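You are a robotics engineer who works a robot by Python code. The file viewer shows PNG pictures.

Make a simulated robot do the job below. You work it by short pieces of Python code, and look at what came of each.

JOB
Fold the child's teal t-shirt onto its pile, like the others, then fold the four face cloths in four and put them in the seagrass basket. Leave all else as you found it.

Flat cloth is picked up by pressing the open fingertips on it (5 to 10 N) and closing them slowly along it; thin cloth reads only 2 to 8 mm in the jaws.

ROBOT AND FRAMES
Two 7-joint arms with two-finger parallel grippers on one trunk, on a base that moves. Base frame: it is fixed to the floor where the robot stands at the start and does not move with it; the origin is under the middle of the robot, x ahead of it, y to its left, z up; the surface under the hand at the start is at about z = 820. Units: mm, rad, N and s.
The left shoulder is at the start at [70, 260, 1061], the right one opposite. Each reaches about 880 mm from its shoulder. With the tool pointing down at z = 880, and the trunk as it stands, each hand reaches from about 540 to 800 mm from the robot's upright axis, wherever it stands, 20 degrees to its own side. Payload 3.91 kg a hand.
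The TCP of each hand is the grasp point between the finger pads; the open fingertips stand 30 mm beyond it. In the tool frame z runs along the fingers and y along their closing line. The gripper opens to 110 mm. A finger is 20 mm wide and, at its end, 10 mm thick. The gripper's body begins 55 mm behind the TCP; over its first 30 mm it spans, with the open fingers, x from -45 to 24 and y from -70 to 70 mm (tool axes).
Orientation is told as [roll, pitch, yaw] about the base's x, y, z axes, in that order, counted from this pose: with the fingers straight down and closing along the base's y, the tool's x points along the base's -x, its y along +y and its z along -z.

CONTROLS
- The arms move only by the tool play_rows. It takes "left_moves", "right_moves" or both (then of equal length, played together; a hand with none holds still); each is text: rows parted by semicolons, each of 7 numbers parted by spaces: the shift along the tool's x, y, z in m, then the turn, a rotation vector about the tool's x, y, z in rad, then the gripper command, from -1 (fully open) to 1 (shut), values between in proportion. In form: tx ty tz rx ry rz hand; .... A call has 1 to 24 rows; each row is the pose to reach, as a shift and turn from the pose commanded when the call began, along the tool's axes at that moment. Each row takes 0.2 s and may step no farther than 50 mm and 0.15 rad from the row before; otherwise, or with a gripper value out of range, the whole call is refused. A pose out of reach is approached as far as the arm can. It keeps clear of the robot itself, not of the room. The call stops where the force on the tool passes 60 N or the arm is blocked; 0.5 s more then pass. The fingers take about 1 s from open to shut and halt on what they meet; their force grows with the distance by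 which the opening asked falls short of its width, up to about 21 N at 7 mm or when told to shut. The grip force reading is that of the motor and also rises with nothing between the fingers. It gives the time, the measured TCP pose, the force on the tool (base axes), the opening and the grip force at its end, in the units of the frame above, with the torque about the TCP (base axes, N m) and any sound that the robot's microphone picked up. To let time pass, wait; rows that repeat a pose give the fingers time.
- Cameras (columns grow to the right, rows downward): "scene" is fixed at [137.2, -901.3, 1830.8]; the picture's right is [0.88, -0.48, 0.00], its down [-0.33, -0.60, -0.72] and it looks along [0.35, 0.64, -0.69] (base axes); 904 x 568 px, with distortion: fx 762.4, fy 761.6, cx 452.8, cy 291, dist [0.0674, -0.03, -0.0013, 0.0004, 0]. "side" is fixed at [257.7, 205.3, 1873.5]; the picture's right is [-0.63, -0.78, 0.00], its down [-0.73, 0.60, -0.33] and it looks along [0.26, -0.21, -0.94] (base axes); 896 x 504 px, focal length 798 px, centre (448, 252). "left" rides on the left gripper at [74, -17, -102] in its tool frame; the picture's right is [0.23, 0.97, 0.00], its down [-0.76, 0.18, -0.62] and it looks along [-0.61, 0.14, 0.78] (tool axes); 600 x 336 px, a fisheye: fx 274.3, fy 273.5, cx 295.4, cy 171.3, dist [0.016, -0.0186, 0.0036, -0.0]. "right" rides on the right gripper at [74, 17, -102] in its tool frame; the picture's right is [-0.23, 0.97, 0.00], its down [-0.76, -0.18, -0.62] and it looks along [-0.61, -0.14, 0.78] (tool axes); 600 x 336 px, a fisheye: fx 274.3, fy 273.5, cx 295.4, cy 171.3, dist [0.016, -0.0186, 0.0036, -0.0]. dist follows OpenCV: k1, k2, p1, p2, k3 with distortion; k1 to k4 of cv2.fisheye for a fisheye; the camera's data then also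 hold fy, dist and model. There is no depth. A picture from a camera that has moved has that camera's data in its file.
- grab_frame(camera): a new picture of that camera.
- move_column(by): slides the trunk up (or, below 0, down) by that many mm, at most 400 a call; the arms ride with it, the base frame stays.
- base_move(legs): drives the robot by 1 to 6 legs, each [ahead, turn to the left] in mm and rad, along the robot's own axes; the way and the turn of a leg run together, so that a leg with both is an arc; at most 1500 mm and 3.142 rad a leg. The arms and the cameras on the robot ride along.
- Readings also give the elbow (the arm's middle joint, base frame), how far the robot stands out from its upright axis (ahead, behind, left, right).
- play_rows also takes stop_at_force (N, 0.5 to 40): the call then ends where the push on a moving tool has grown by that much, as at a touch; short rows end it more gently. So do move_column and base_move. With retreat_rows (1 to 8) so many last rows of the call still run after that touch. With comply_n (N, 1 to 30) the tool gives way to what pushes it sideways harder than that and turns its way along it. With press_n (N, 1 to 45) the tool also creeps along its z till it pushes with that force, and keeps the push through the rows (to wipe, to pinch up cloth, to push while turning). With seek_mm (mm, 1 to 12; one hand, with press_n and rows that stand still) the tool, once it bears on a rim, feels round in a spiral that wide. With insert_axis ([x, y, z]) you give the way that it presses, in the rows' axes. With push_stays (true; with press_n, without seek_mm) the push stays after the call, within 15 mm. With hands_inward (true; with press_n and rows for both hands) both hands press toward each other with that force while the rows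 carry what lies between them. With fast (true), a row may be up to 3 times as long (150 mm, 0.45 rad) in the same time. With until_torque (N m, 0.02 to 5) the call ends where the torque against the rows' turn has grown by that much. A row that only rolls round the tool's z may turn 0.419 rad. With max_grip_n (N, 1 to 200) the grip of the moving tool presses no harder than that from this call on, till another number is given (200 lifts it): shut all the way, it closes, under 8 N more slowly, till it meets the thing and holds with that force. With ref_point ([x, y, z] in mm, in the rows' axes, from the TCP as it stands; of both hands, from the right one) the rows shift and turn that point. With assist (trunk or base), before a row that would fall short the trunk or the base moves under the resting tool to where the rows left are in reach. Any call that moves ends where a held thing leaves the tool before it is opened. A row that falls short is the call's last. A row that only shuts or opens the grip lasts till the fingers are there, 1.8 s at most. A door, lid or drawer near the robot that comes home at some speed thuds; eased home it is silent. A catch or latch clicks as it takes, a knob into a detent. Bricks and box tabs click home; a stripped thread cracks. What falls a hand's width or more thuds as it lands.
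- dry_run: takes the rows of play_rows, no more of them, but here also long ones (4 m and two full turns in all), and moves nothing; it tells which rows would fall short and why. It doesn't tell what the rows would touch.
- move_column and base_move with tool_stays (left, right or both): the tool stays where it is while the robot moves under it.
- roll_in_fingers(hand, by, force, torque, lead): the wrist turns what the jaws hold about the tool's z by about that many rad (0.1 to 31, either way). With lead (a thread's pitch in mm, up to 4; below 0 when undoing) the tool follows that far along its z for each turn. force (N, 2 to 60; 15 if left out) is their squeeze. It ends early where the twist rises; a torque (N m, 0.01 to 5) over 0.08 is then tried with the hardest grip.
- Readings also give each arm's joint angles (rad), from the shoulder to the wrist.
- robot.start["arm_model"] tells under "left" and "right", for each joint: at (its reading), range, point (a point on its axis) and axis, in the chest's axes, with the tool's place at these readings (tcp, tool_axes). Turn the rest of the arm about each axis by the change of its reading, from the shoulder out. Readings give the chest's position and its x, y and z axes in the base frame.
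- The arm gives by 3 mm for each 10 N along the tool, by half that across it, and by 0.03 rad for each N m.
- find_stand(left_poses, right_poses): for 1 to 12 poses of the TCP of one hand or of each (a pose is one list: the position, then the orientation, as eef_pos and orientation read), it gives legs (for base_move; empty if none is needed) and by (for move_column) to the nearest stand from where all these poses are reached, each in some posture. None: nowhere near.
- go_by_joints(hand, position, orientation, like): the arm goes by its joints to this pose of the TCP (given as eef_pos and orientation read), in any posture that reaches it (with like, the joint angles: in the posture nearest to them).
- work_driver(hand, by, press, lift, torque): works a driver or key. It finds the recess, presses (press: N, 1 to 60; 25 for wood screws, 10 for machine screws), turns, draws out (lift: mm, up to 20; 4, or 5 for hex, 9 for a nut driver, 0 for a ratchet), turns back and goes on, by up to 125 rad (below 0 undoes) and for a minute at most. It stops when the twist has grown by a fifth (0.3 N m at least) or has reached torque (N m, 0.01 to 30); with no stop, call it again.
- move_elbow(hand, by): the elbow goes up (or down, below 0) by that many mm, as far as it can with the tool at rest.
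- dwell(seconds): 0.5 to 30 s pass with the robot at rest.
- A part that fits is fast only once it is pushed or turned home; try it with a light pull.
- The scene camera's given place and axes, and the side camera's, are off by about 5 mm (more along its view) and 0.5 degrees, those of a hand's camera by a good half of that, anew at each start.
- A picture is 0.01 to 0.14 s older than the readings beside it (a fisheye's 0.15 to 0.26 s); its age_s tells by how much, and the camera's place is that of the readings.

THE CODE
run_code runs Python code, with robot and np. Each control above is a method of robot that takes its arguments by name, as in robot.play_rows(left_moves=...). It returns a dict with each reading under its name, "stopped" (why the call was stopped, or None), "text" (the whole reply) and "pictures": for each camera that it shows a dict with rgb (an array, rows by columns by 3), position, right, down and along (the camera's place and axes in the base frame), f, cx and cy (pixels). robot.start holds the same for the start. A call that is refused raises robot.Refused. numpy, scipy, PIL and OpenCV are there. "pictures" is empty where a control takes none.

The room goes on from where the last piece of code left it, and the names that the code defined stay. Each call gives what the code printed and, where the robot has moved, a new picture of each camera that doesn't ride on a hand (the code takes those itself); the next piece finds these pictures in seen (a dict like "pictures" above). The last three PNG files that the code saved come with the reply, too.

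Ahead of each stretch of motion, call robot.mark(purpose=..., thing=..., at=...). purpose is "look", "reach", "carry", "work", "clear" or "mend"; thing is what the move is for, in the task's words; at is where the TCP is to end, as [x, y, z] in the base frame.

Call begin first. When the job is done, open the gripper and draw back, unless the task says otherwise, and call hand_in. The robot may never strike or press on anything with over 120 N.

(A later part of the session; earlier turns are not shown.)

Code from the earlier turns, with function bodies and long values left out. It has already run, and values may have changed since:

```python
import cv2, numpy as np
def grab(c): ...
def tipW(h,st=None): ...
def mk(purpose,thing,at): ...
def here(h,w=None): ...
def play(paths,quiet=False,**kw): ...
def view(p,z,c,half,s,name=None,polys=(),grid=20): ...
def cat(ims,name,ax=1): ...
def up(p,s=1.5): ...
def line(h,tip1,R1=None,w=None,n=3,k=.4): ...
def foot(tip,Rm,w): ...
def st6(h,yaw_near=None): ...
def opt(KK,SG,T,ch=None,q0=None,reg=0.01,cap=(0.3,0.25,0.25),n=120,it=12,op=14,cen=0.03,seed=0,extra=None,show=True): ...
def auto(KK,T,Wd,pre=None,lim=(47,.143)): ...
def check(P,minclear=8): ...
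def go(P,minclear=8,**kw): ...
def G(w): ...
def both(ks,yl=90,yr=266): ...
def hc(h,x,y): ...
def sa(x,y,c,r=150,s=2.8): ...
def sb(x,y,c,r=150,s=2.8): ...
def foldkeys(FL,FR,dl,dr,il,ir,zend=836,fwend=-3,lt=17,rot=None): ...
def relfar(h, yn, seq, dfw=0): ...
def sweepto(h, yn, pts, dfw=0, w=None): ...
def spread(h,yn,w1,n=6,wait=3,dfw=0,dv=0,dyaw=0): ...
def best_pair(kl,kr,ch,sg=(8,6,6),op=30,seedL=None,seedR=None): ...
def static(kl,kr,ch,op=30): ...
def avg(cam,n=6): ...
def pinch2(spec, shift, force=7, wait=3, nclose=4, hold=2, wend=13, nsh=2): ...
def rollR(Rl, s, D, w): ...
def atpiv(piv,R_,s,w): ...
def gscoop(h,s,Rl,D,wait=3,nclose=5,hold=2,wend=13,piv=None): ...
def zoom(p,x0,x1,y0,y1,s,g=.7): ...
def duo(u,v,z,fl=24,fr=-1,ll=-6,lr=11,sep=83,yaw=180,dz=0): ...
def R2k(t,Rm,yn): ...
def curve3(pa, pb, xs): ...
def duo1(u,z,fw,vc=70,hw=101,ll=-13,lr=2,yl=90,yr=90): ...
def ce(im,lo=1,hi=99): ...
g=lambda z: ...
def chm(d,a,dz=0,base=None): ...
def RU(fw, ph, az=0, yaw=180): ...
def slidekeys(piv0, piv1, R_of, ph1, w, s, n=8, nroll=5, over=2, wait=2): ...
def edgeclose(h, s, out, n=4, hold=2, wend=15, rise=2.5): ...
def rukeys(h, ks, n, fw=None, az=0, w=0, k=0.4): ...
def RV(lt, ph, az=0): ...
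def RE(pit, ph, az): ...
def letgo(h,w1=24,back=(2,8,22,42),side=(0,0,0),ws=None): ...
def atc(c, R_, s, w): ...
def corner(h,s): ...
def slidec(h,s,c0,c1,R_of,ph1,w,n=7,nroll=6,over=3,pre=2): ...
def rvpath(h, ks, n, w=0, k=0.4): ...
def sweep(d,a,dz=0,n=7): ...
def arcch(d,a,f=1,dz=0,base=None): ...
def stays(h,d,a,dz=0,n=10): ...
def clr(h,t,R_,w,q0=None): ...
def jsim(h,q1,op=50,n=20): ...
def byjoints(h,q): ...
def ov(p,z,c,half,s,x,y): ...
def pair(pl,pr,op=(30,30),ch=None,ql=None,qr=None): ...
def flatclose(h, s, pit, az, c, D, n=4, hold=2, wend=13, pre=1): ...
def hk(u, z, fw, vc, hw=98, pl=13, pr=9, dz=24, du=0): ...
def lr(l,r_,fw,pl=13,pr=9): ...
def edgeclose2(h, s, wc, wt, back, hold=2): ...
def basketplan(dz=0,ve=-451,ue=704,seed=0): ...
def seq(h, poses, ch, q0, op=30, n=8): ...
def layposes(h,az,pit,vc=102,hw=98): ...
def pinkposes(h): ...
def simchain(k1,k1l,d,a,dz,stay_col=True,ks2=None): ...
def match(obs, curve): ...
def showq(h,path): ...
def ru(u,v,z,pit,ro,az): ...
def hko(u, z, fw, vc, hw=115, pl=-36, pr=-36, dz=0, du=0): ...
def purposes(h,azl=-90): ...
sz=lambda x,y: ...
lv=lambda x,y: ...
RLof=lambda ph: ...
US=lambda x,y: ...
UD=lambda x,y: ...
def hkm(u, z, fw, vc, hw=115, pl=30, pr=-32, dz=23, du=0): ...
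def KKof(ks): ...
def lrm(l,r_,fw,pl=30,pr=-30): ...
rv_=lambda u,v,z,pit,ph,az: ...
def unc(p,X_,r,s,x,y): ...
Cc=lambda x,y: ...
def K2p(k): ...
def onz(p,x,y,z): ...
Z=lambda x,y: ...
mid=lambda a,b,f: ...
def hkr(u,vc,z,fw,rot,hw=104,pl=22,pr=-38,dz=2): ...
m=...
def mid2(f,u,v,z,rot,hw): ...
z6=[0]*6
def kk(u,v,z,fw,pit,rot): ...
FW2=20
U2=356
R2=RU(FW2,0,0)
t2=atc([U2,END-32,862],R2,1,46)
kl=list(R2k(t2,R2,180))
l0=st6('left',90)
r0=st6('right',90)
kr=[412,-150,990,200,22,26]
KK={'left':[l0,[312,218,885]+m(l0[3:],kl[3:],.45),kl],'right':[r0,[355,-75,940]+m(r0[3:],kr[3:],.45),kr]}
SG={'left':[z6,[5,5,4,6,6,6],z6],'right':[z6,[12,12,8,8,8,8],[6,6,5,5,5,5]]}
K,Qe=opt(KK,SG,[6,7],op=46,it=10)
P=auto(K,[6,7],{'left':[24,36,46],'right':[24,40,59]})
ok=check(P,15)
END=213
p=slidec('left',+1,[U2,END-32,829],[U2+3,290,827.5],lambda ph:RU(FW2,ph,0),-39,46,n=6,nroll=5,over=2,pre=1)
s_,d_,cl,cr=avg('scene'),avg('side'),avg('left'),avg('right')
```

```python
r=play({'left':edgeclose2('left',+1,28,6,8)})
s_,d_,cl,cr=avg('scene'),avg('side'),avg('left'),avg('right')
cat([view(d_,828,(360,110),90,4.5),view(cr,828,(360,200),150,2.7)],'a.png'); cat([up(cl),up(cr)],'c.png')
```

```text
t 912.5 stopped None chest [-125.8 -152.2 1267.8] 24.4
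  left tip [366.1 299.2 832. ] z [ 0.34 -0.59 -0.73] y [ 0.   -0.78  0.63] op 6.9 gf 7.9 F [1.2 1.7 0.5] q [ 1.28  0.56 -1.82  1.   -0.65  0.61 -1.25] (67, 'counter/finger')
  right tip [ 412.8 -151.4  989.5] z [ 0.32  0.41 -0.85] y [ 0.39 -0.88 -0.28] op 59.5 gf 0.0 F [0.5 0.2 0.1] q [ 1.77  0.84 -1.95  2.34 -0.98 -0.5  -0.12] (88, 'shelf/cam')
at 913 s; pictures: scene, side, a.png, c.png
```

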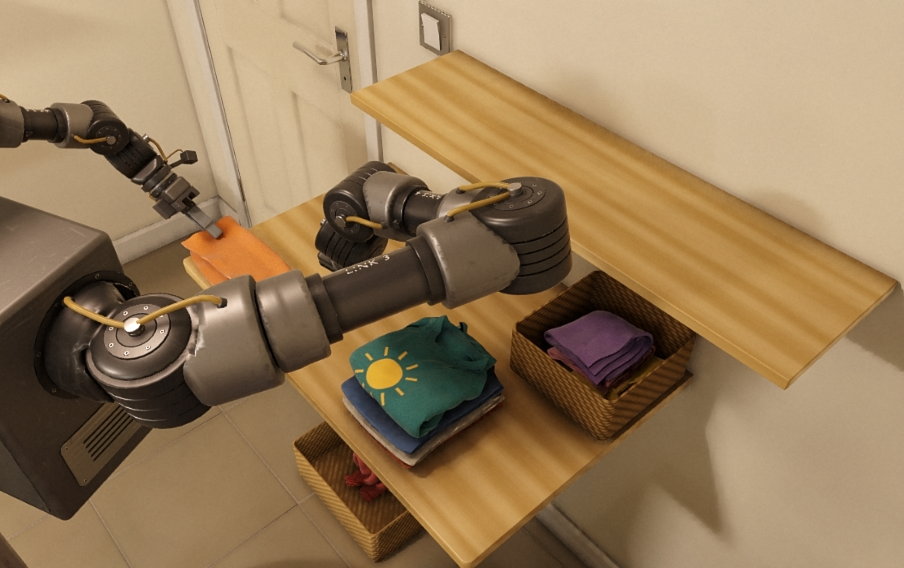

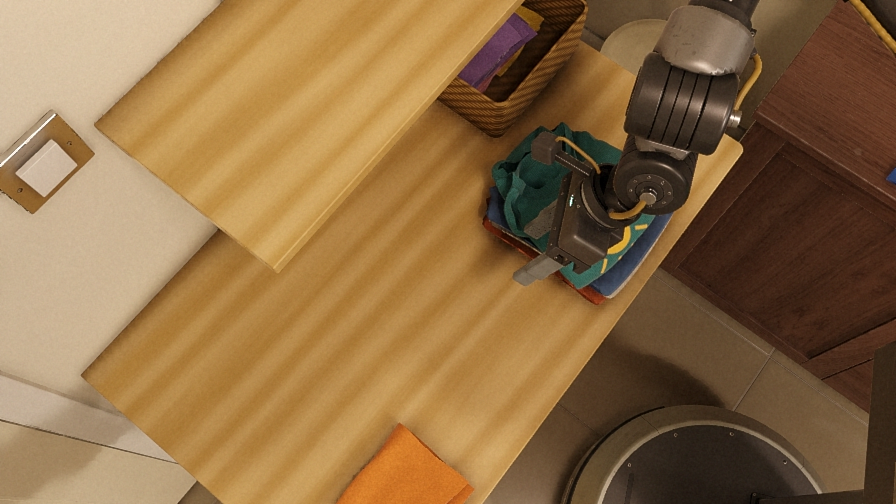

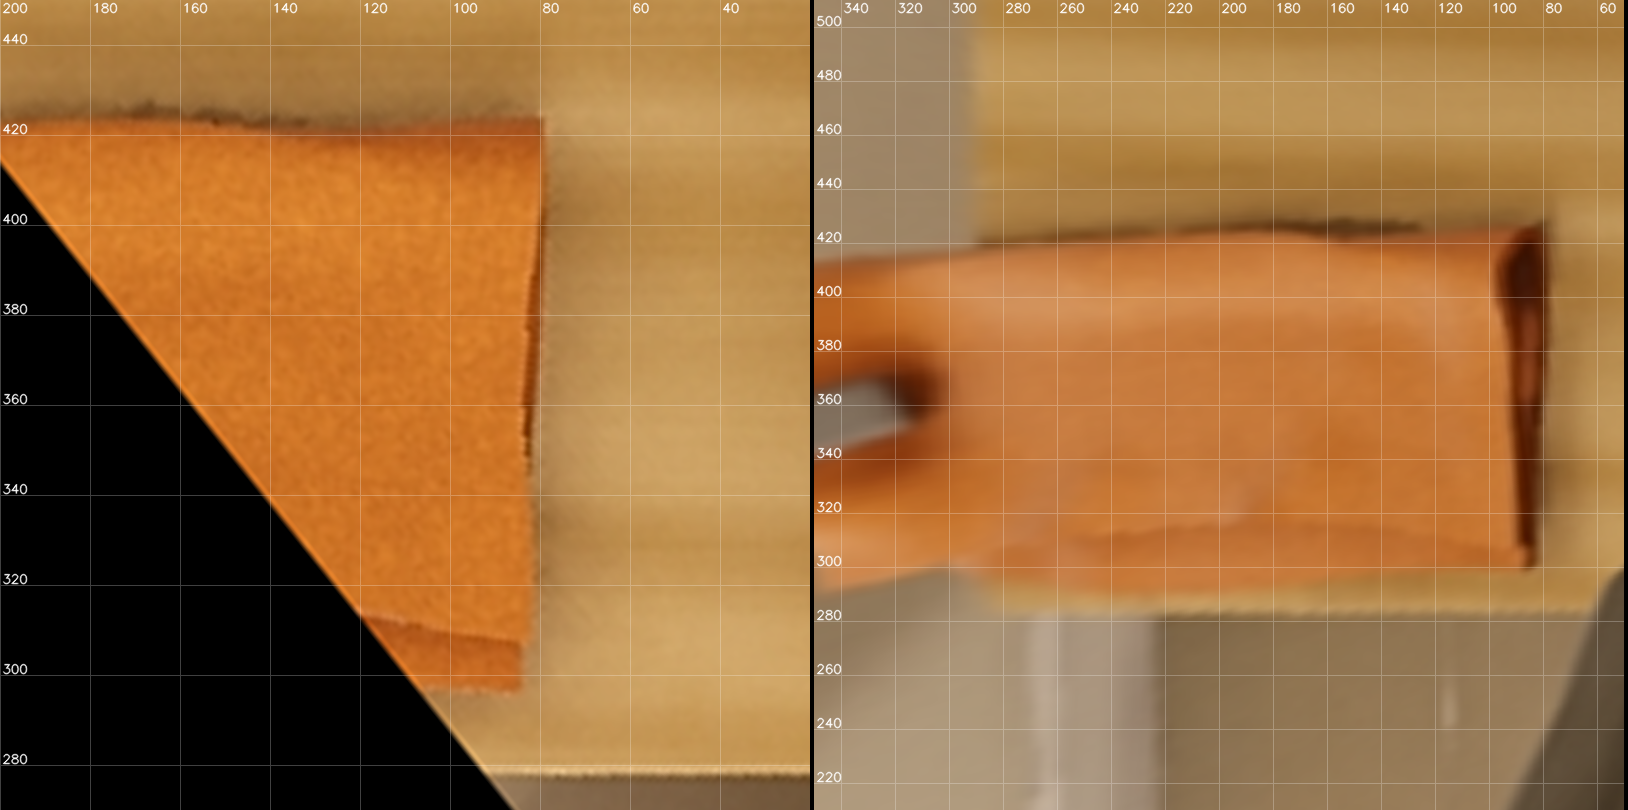

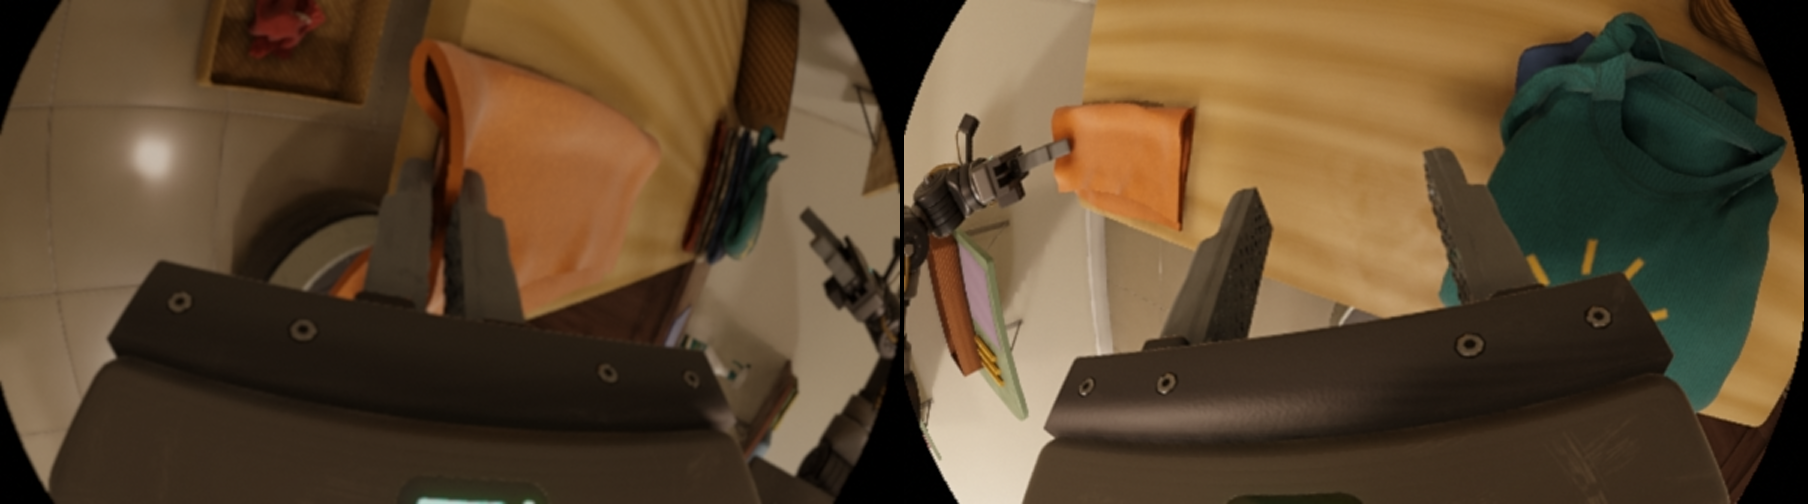

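```python
u=366; e=82
p=rukeys('left',[(u,290,866,-34),(u,260,908,-19),(u+1,213,926,-2),(u+1,167,913,13),(u+2,131,882,25),(u+2,e+24,848,30)],13)
mk('work','orange face cloth',[u+2,e+24,848])
r=go({'left':p})
s_,d_,cl,cr=avg('scene'),avg('side'),avg('left'),avg('right')
cat([view(d_,832,(360,135),100,4),view(cl,832,(360,135),100,4)],'a.png'); cat([up(cl),zoom(cr,80,260,40,180,3.6,.9)],'c.png')
```

```text
left 13 rows (np.float64(26.0), np.float64(0.119)) margin 0.1 clear 12 (60, 'counter/body') err 0.0 jump 0.14 endq [ 1.51 -0.27 -2.18  1.39 -1.37 -0.45 -0.32]
  mutual (69, 'w5/body')
t 915.6 stopped None chest [-125.7 -152.5 1264.1] 24.4
  left tip [368.  105.7 847.9] z [ 0.35  0.47 -0.81] y [ 0.   -0.87 -0.5 ] op 6.8 gf 5.5 F [-0.4 -0.5 -0.7] q [ 1.54 -0.29 -2.22  1.41 -1.34 -0.42 -0.29] (60, 'counter/body')
  right tip [ 412.7 -151.6  989.3] z [ 0.32  0.41 -0.85] y [ 0.39 -0.88 -0.28] op 59.5 gf 0.1 F [0.5 0.1 0.2] q [ 1.78  0.84 -1.94  2.34 -0.99 -0.5  -0.11] (88, 'shelf/cam')
at 916 s; pictures: scene, side, a.png, c.png
```

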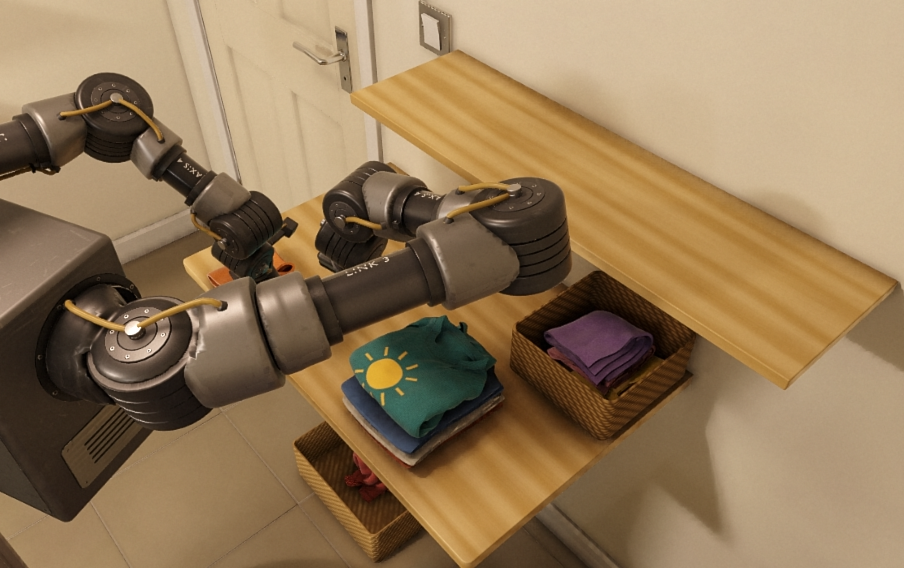

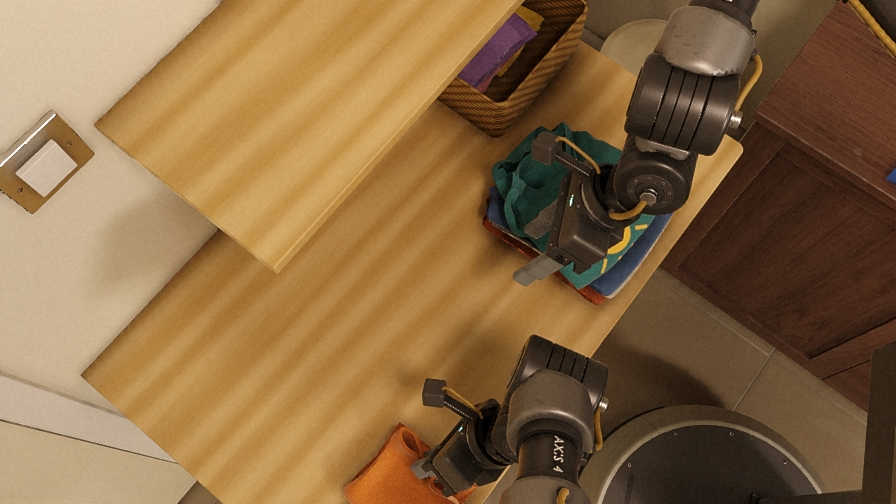

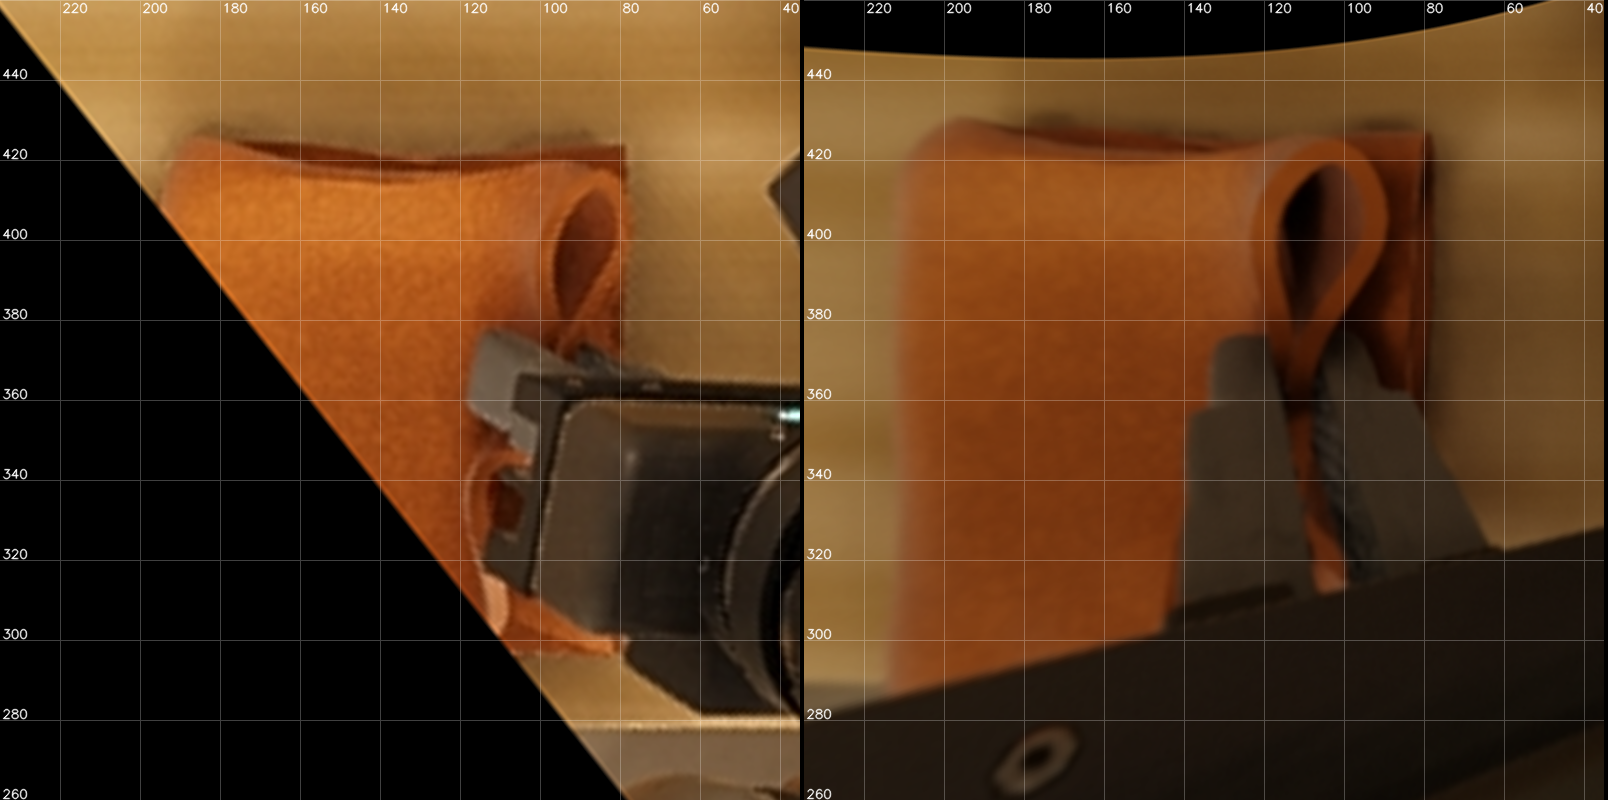

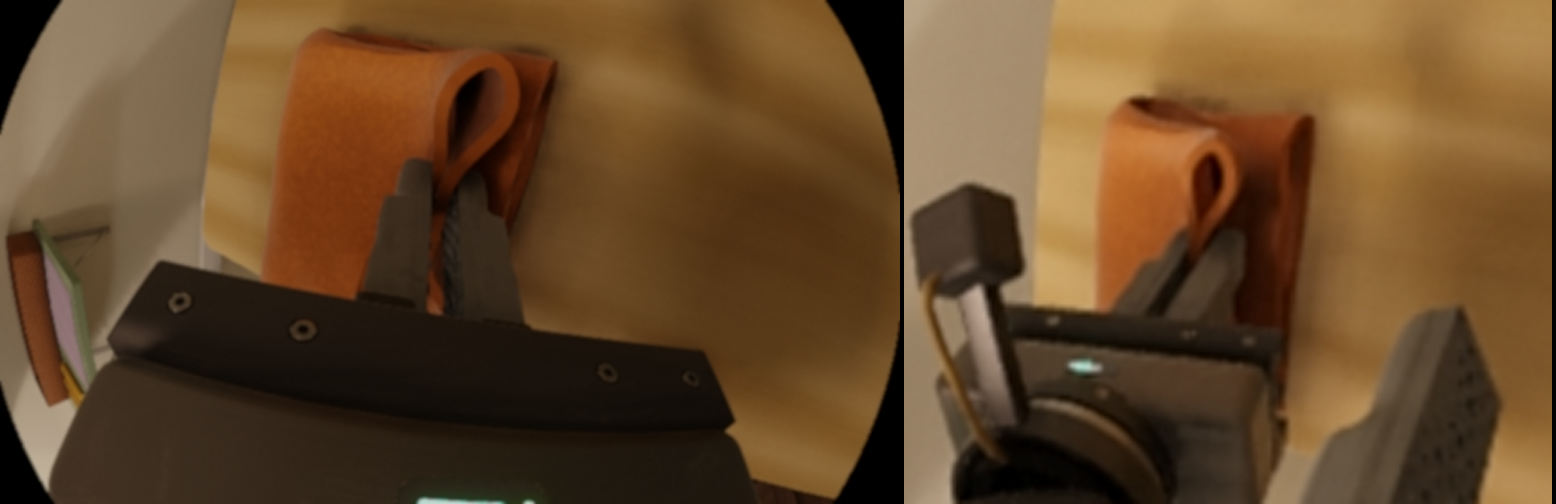

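```python
mk('clear','orange face cloth',tipW('left')+np.array([-10,-32,30]))
r=go({'left':letgo('left',side=(5,-12,-4))})
s_,d_,cl,cr=avg('scene'),avg('side'),avg('left'),avg('right')
cat([view(d_,832,(360,135),100,4),view(cl,832,(360,135),100,4)],'a.png'); cat([up(cl),zoom(cr,80,260,40,180,3.6,.9)],'c.png')
```

```text
left 4 rows (np.float64(21.3), np.float64(0.0)) margin 0.05 clear 0 (61, 'counter/body') err 0.0 jump 0.04 endq [ 1.61 -0.35 -2.19  1.47 -1.4  -0.35 -0.19]
  mutual (44, 'w5/body')
t 917.1 stopped None chest [-125.9 -152.8 1267. ] 24.4
  left tip [358.3  74.3 878.1] z [ 0.35  0.47 -0.81] y [ 0.   -0.87 -0.5 ] op 23.7 gf 0.0 F [-0.4 -0.2 -0.4] q [ 1.6  -0.35 -2.19  1.47 -1.4  -0.35 -0.19] (90, 'counter/body')
  right tip [ 412.9 -152.   989.3] z [ 0.32  0.41 -0.85] y [ 0.39 -0.88 -0.28] op 59.5 gf 0.0 F [0.7 0.1 0. ] q [ 1.77  0.84 -1.95  2.34 -0.98 -0.5  -0.12] (88, 'shelf/cam')
at 917 s; pictures: scene, side, a.png, c.png
```

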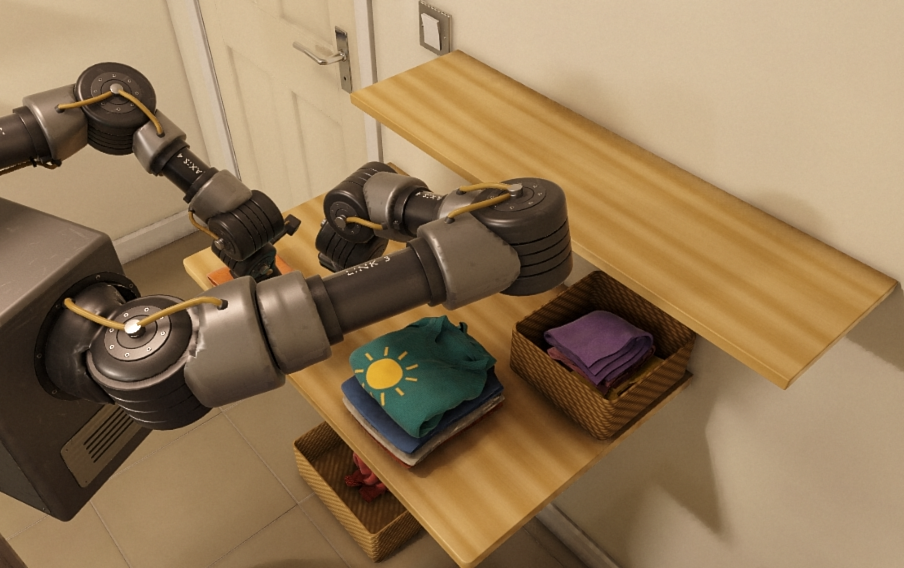

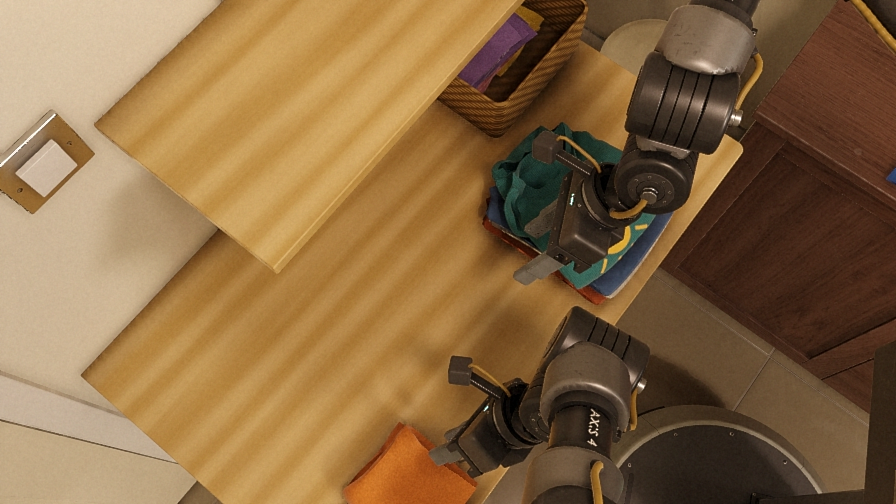

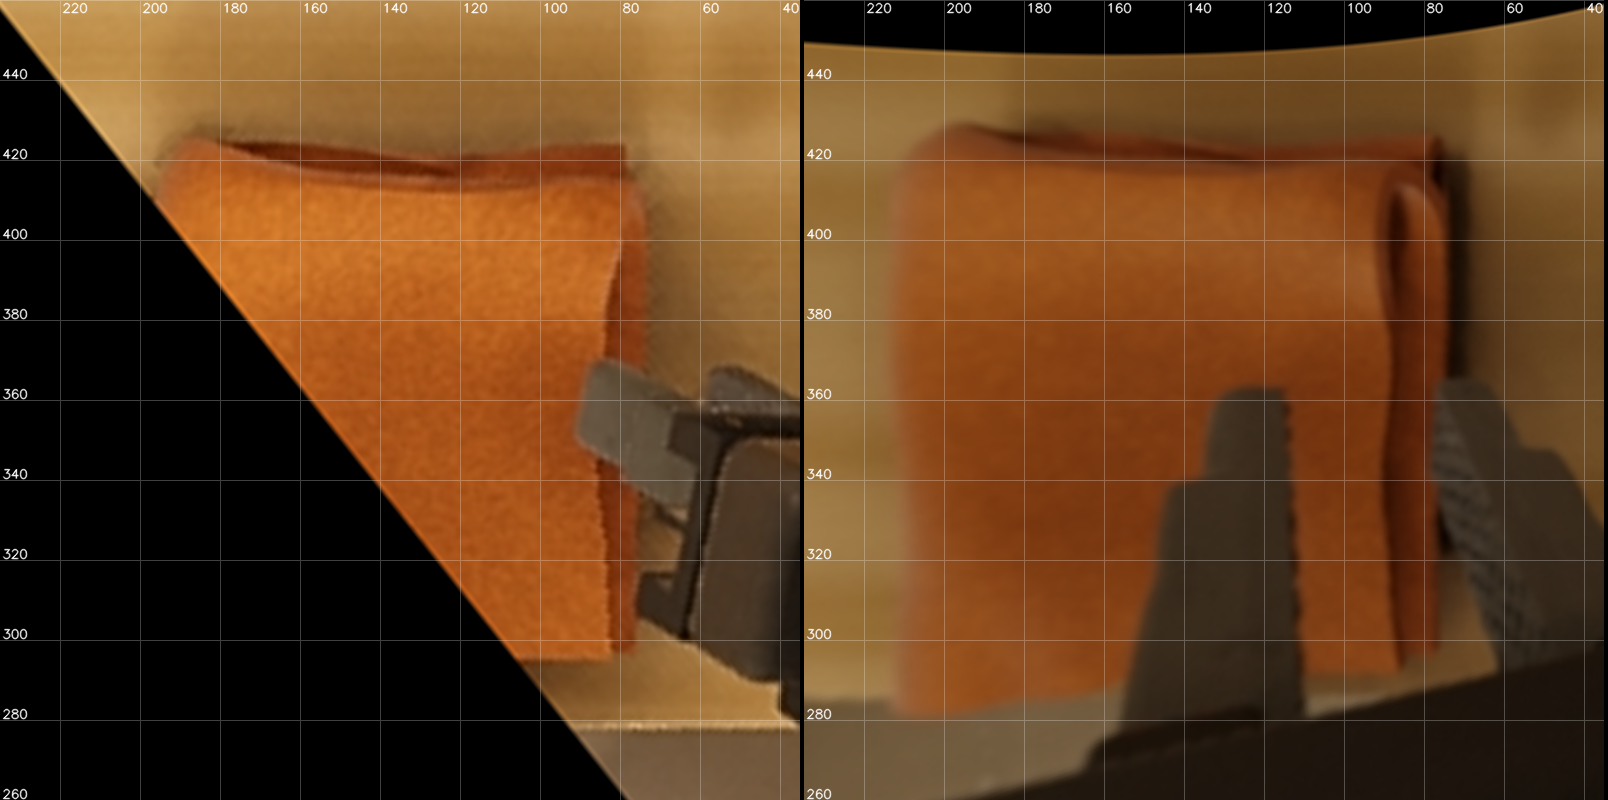

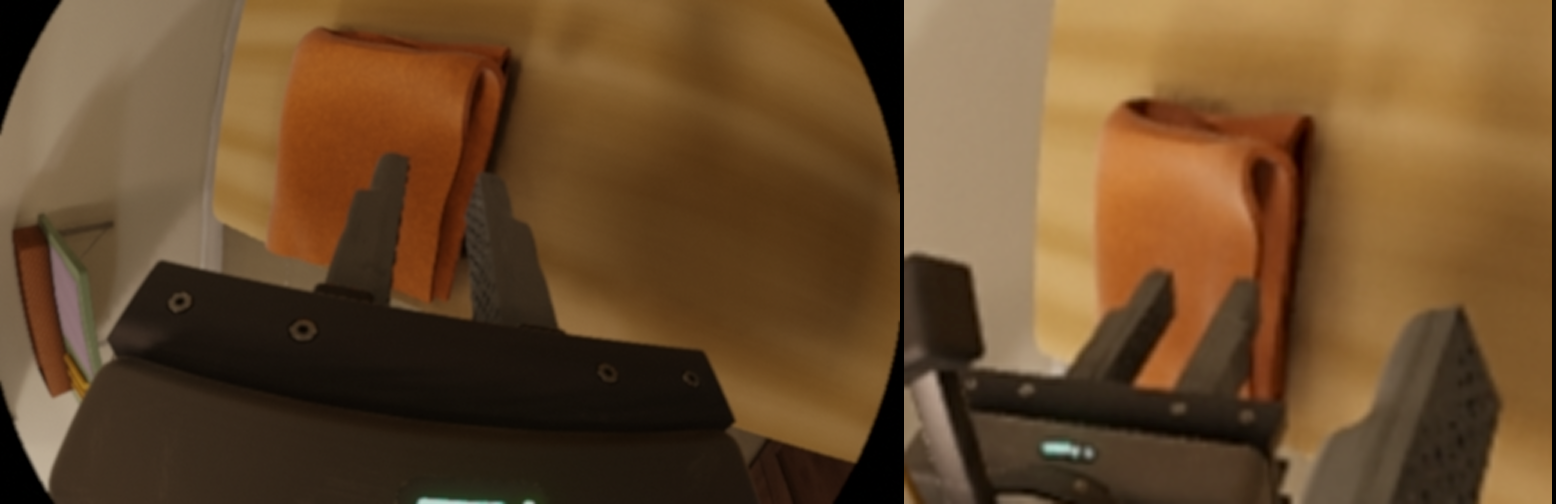

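```python
UC,VC=339,135; RC=RV(39,0,-2)
kr=list(R2k(atc([UC,VC-4,866],RC,1,60),RC,270)); print(np.round(kr))
l0=st6('left',180); r0=st6('right',200); kl=[330,345,1010,184,24,2]
KK={'left':[l0,[350,165,950]+m(l0[3:],kl[3:],.4),[337,290,998]+m(l0[3:],kl[3:],.8),kl],'right':[r0,[400,-115,985]+m(r0[3:],kr[3:],.25),[355,20,935]+m(r0[3:],kr[3:],.65),kr]}
SG={'left':[z6,[8,8,8,4,4,4],[8,8,8,4,4,4],z6],'right':[z6,[8,8,6,5,5,5],[10,10,8,6,6,6],z6]}
K,Qe=opt(KK,SG,[4,4,4],op=60,it=10)
P=auto(K,[4,4,4],{'left':[24,40,55,60],'right':[60]*4}); ok=check(P,15)
if ok:
    mk('reach','orange face cloth',atc([284,VC,831.5],RV(39,52,-2),1,60))
    r=go(P)
    s_,d_,cl,cr=avg('scene'),avg('side'),avg('left'),avg('right')
    t_=atc([UC,VC,834],RC,1,60)
    cat([view(d_,834,(360,135),110,3.2,polys=foot(t_,RC,60)),view(cr,834,(360,135),110,3.2,polys=foot(t_,RC,60))],'a.png'); cat([up(cl),up(cr)],'c.png')
```

```text
[309. 140. 872. 268.   2.  39.]
score -0.002 [[0.31 1.01 0.36 0.77 0.94]]
left [[358, 74, 878, 175, 23, 30], [353, 166, 949, 177, 25, 12], [335, 290, 997, 182, 23, 9], [330, 345, 1010, 184, 24, 2]] endq [ 1.9   0.69 -2.07  1.78 -0.92 -0.1  -0.85]
right [[413, -152, 989, 200, 20, 26], [401, -116, 985, 217, 17, 29], [356, 19, 936, 244, 8, 34], [309, 140, 872, 268, 2, 39]] endq [ 1.39  0.19 -1.93  1.7  -0.52 -0.42 -1.41]
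  left 12 rows (np.float64(38.4), np.float64(0.111)) margin 0.16 clear 0 (115, 'counter/finger') err 0.0 jump 0.16 endq [ 1.9   0.69 -2.08  1.78 -0.92 -0.09 -0.85]
  right 12 rows (np.float64(44.1), np.float64(0.121)) margin 0.18 clear 8 (77, 'shelf/elbow') err 0.0 jump 0.13 endq [ 1.39  0.19 -1.92  1.7  -0.52 -0.42 -1.41]
  mutual (94, 'w6/body')
  left 12 rows (np.float64(38.4), np.float64(0.111)) margin 0.16 clear 0 (115, 'counter/finger') err 0.0 jump 0.16 endq [ 1.9   0.69 -2.08  1.78 -0.92 -0.09 -0.85]
  right 12 rows (np.float64(44.1), np.float64(0.121)) margin 0.18 clear 8 (77, 'shelf/elbow') err 0.0 jump 0.13 endq [ 1.39  0.19 -1.92  1.7  -0.52 -0.42 -1.41]
  mutual (94, 'w6/body')
t 920.9 stopped None chest [-125.8 -152.2 1266.8] 24.4
  left tip [ 329.5  345.3 1010.1] z [ 0.41  0.04 -0.91] y [ 0.07 -1.   -0.01] op 60.5 gf 0.0 F [ 0.4  0.  -0.5] q [ 1.87  0.7  -2.03  1.79 -0.95 -0.12 -0.86] (244, 'counter/finger')
  right tip [309.2 141.3 872.6] z [ 0.03  0.63 -0.78] y [ 1.   -0.04  0.01] op 59.5 gf 0.1 F [ 1.   0.4 -0.1] q [ 1.4   0.19 -1.94  1.71 -0.51 -0.43 -1.4 ] (96, 'shelf/elbow')
at 921 s; pictures: scene, side, a.png, c.png
```

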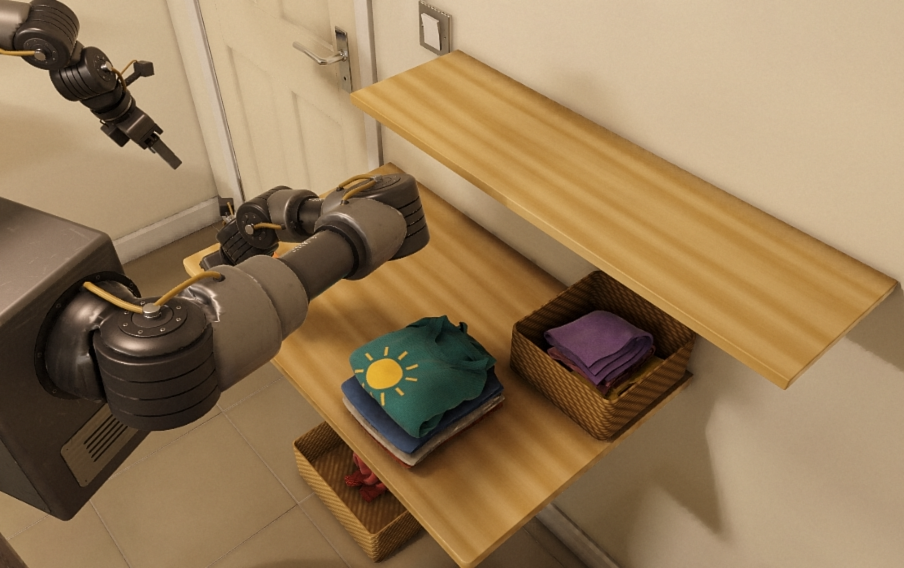

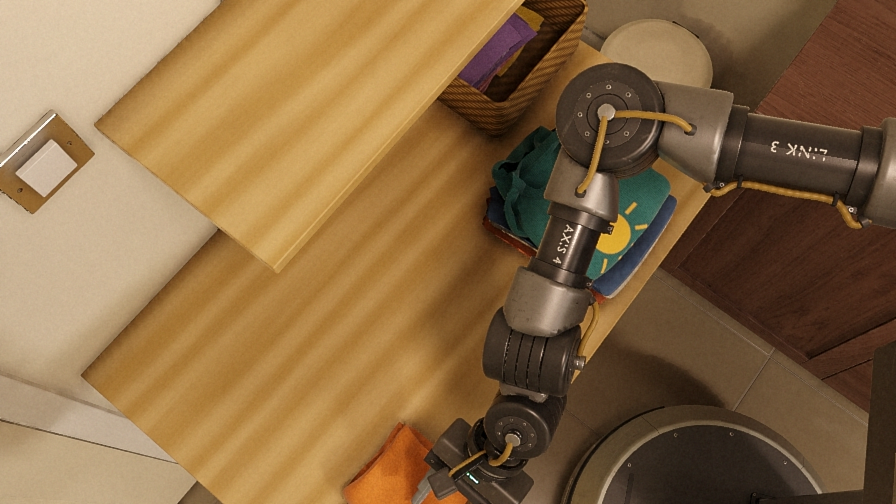

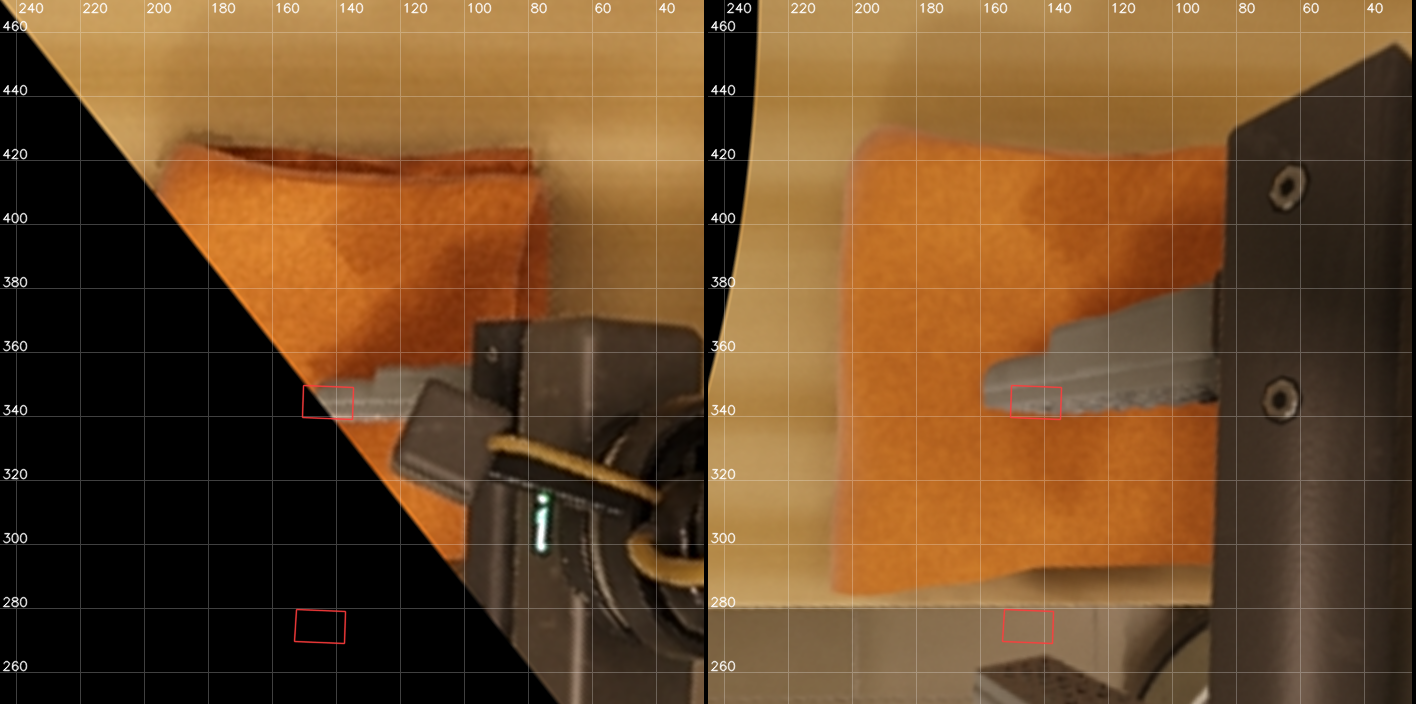

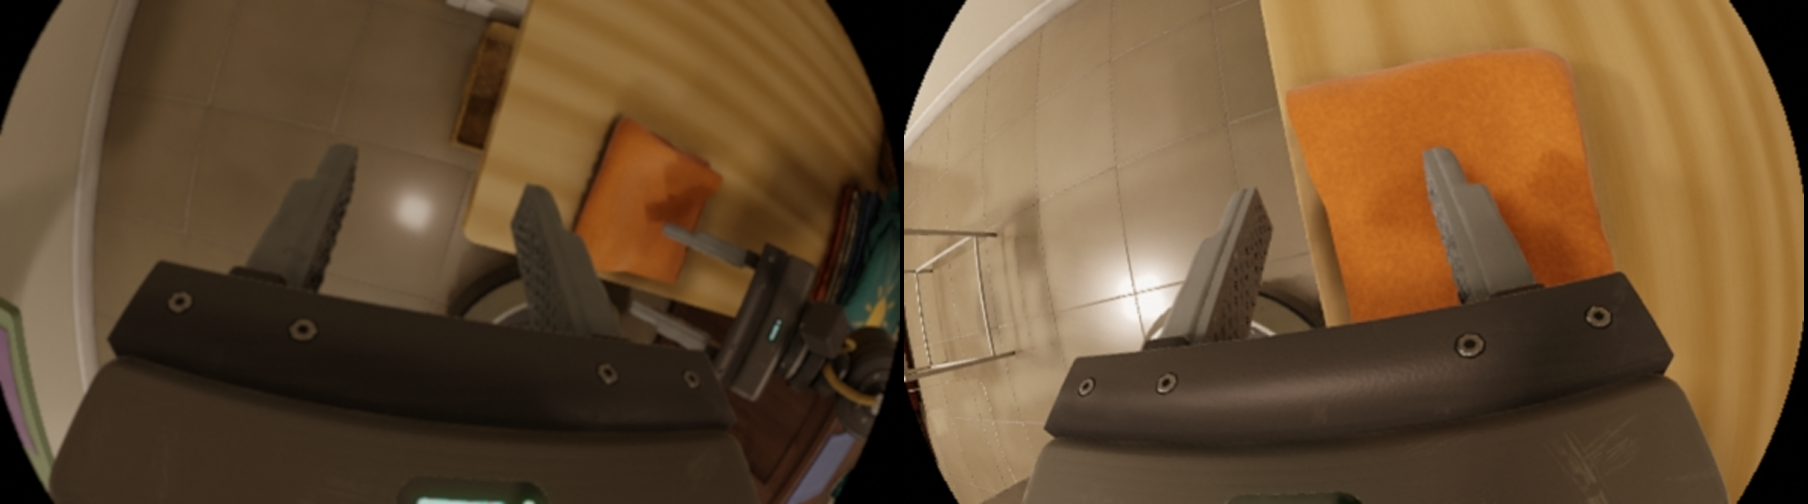

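```python
UC=337
r=go({'right':line('right',atc([UC,VC,839],RC,1,60),RC,60,n=2)})
p=slidec('right',+1,[UC,VC,834],[284,VC,831.5],lambda ph:RV(39,ph,-2),52,60,n=5,nroll=7,over=3,pre=1)
r=go({'right':p},press_n=3)
print(corner('right',1))
s_,d_,cl,cr=grab('scene'),grab('side'),grab('left'),grab('right')
cat([up(cr),zoom(cl,330,510,70,230,3.6,.9)],'a.png')
```

```text
right 2 rows (np.float64(13.7), np.float64(0.004)) margin 0.57 clear 1 (68, 'counter/body') err 0.0 jump 0.03 endq [ 1.34  0.17 -1.96  1.64 -0.46 -0.42 -1.46]
  mutual (152, 'body/cam')
t 922.3 stopped None chest [-125.9 -151.8 1266.8] 24.4
  left tip [ 329.   345.4 1010.4] z [ 0.41  0.04 -0.91] y [ 0.07 -1.   -0.01] op 60.5 gf 0.0 F [ 0.2  0.1 -0.1] q [ 1.88  0.7  -2.03  1.79 -0.96 -0.12 -0.85] (245, 'counter/finger')
  right tip [307.9 143.3 845.4] z [ 0.02  0.63 -0.78] y [ 1.   -0.03  0.  ] op 59.4 gf 0.0 F [0.9 0.6 0.2] q [ 1.35  0.17 -1.96  1.65 -0.47 -0.42 -1.45] (69, 'counter/body')
  right 11 rows (np.float64(17.4), np.float64(0.13)) margin 0.19 clear 10 (56, 'counter/body') err 0.0 jump 0.19 endq [ 1.2  -0.22 -2.28  1.63 -0.52 -1.46 -1.58]
  mutual (155, 'body/cam')
t 925.2 stopped None chest [-125.9 -152.1 1266.8] 24.4
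  left tip [ 329.   345.1 1010.6] z [ 0.41  0.04 -0.91] y [ 0.07 -1.   -0.01] op 60.5 gf 0.0 F [ 0.3  0.1 -0.1] q [ 1.88  0.7  -2.03  1.79 -0.96 -0.12 -0.85] (245, 'counter/finger')
  right tip [260.3 143.5 812.1] z [ 0.63  0.61 -0.48] y [ 0.62 -0.02  0.79] op 60.1 gf 1.0 F [0.7 0.4 3.1] q [ 1.2  -0.22 -2.28  1.63 -0.56 -1.46 -1.55] (56, 'counter/body')
[283.5  135.   831.91]
at 925 s; pictures: scene, side, a.png
```

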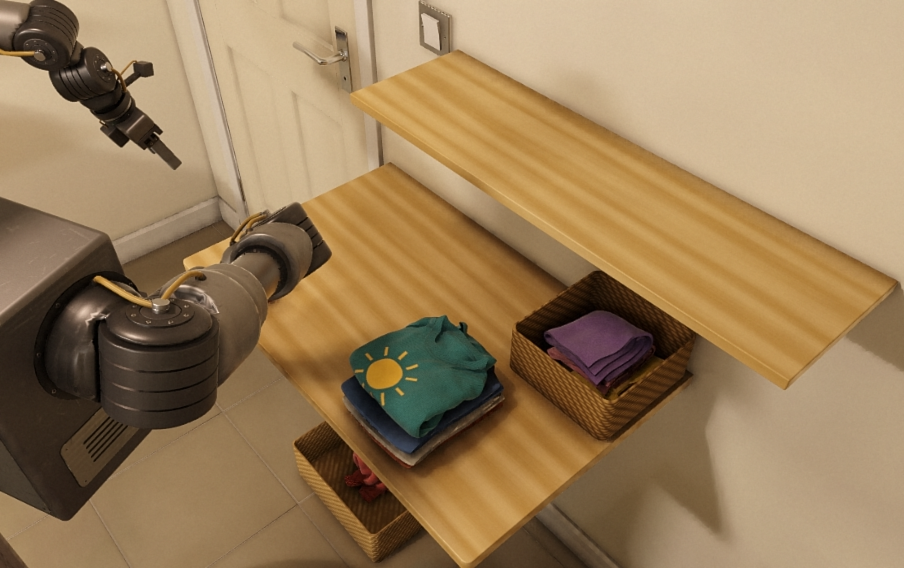

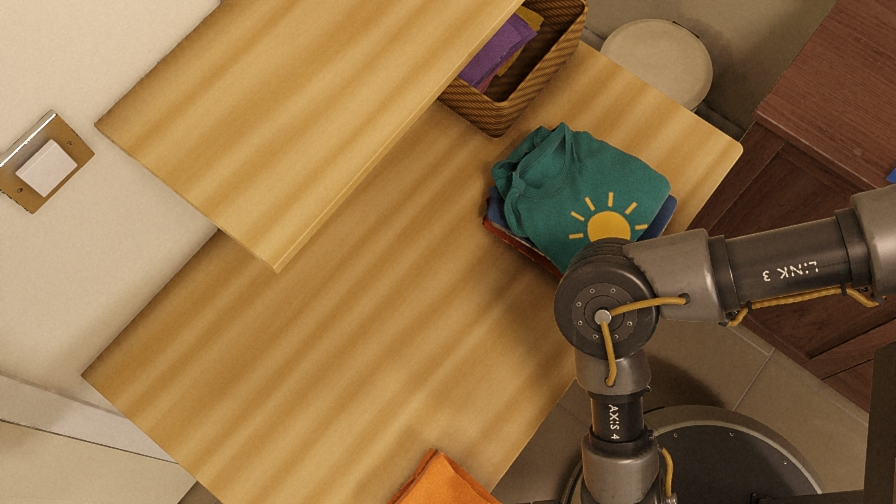

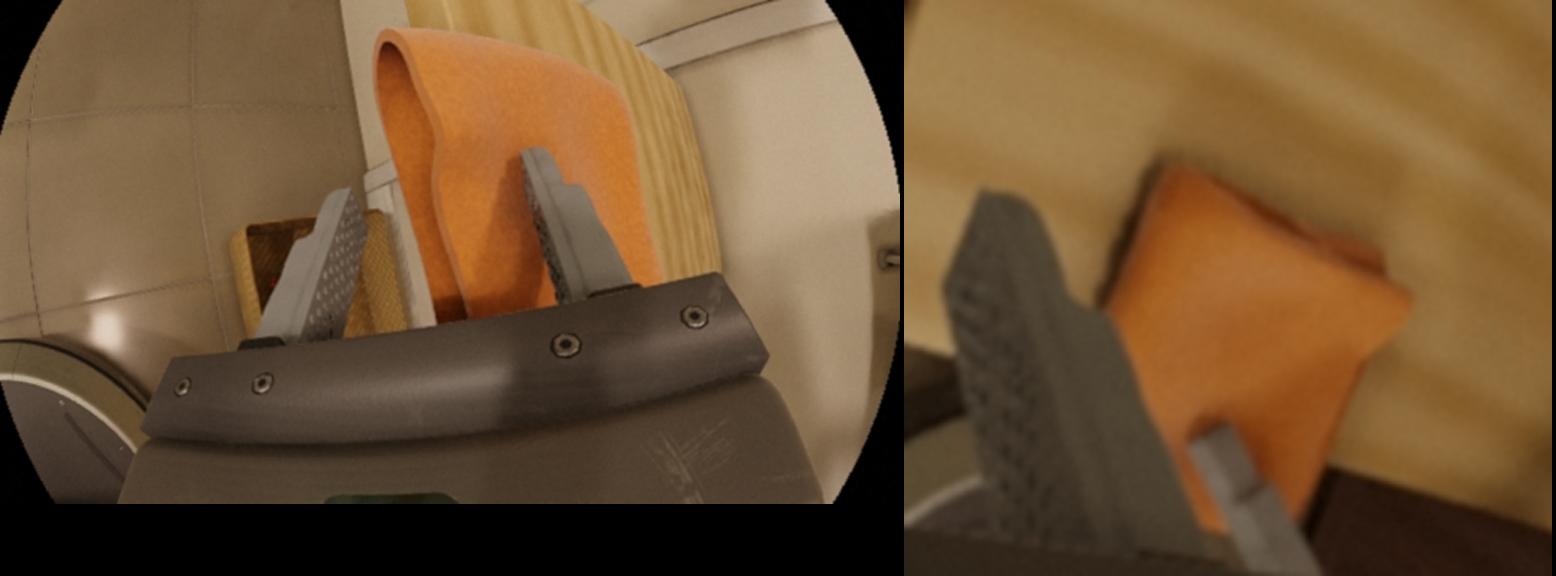

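```python
r=play({'right':edgeclose2('right',+1,28,11,5)})
s_,d_,cl,cr=avg('scene'),avg('side'),grab('left'),grab('right')
cat([up(cr),zoom(cl,330,510,70,230,3.6,.9)],'a.png')
KB,TB=basketplan(dz=46,ve=-440,ue=692)
```

```text
t 926.7 stopped None chest [-126.2 -151.8 1266.8] 24.4
  left tip [ 328.6  345.5 1010.5] z [ 0.41  0.04 -0.91] y [ 0.07 -1.   -0.01] op 60.5 gf 0.0 F [0.5 0.2 0. ] q [ 1.88  0.7  -2.03  1.79 -0.96 -0.12 -0.85] (245, 'counter/finger')
  right tip [270.4 139.7 833.5] z [ 0.63  0.61 -0.48] y [ 0.62 -0.02  0.79] op 11.2 gf 21.0 F [-1.1  1.7  2.2] q [ 1.22 -0.16 -2.2   1.7  -0.6  -1.47 -1.58] (60, 'counter/body')
score -0.041 [[0.42 0.16]]
right [[270, 140, 834, 287, 53, 52], [290, 136, 875, 282, 46, 47], [374, 116, 937, 258, 37, 40], [475, 32, 966, 230, 17, 49], [573, -72, 956, 204, 38, 51], [644, -200, 953, 181, 55, 46], [680, -324, 966, 174, 60, 37], [687, -364, 957, 166, 53, 27], [694, -388, 942, 173, 48, 23], [699, -405, 930, 175, 45, 16], [701, -420, 914, 178, 43, 10], [687, -439, 906, 181, 40, -1]] endq [ 0.51  0.94 -0.27  1.44 -0.96 -0.84 -1.56]
at 927 s; pictures: scene, side, a.png
```

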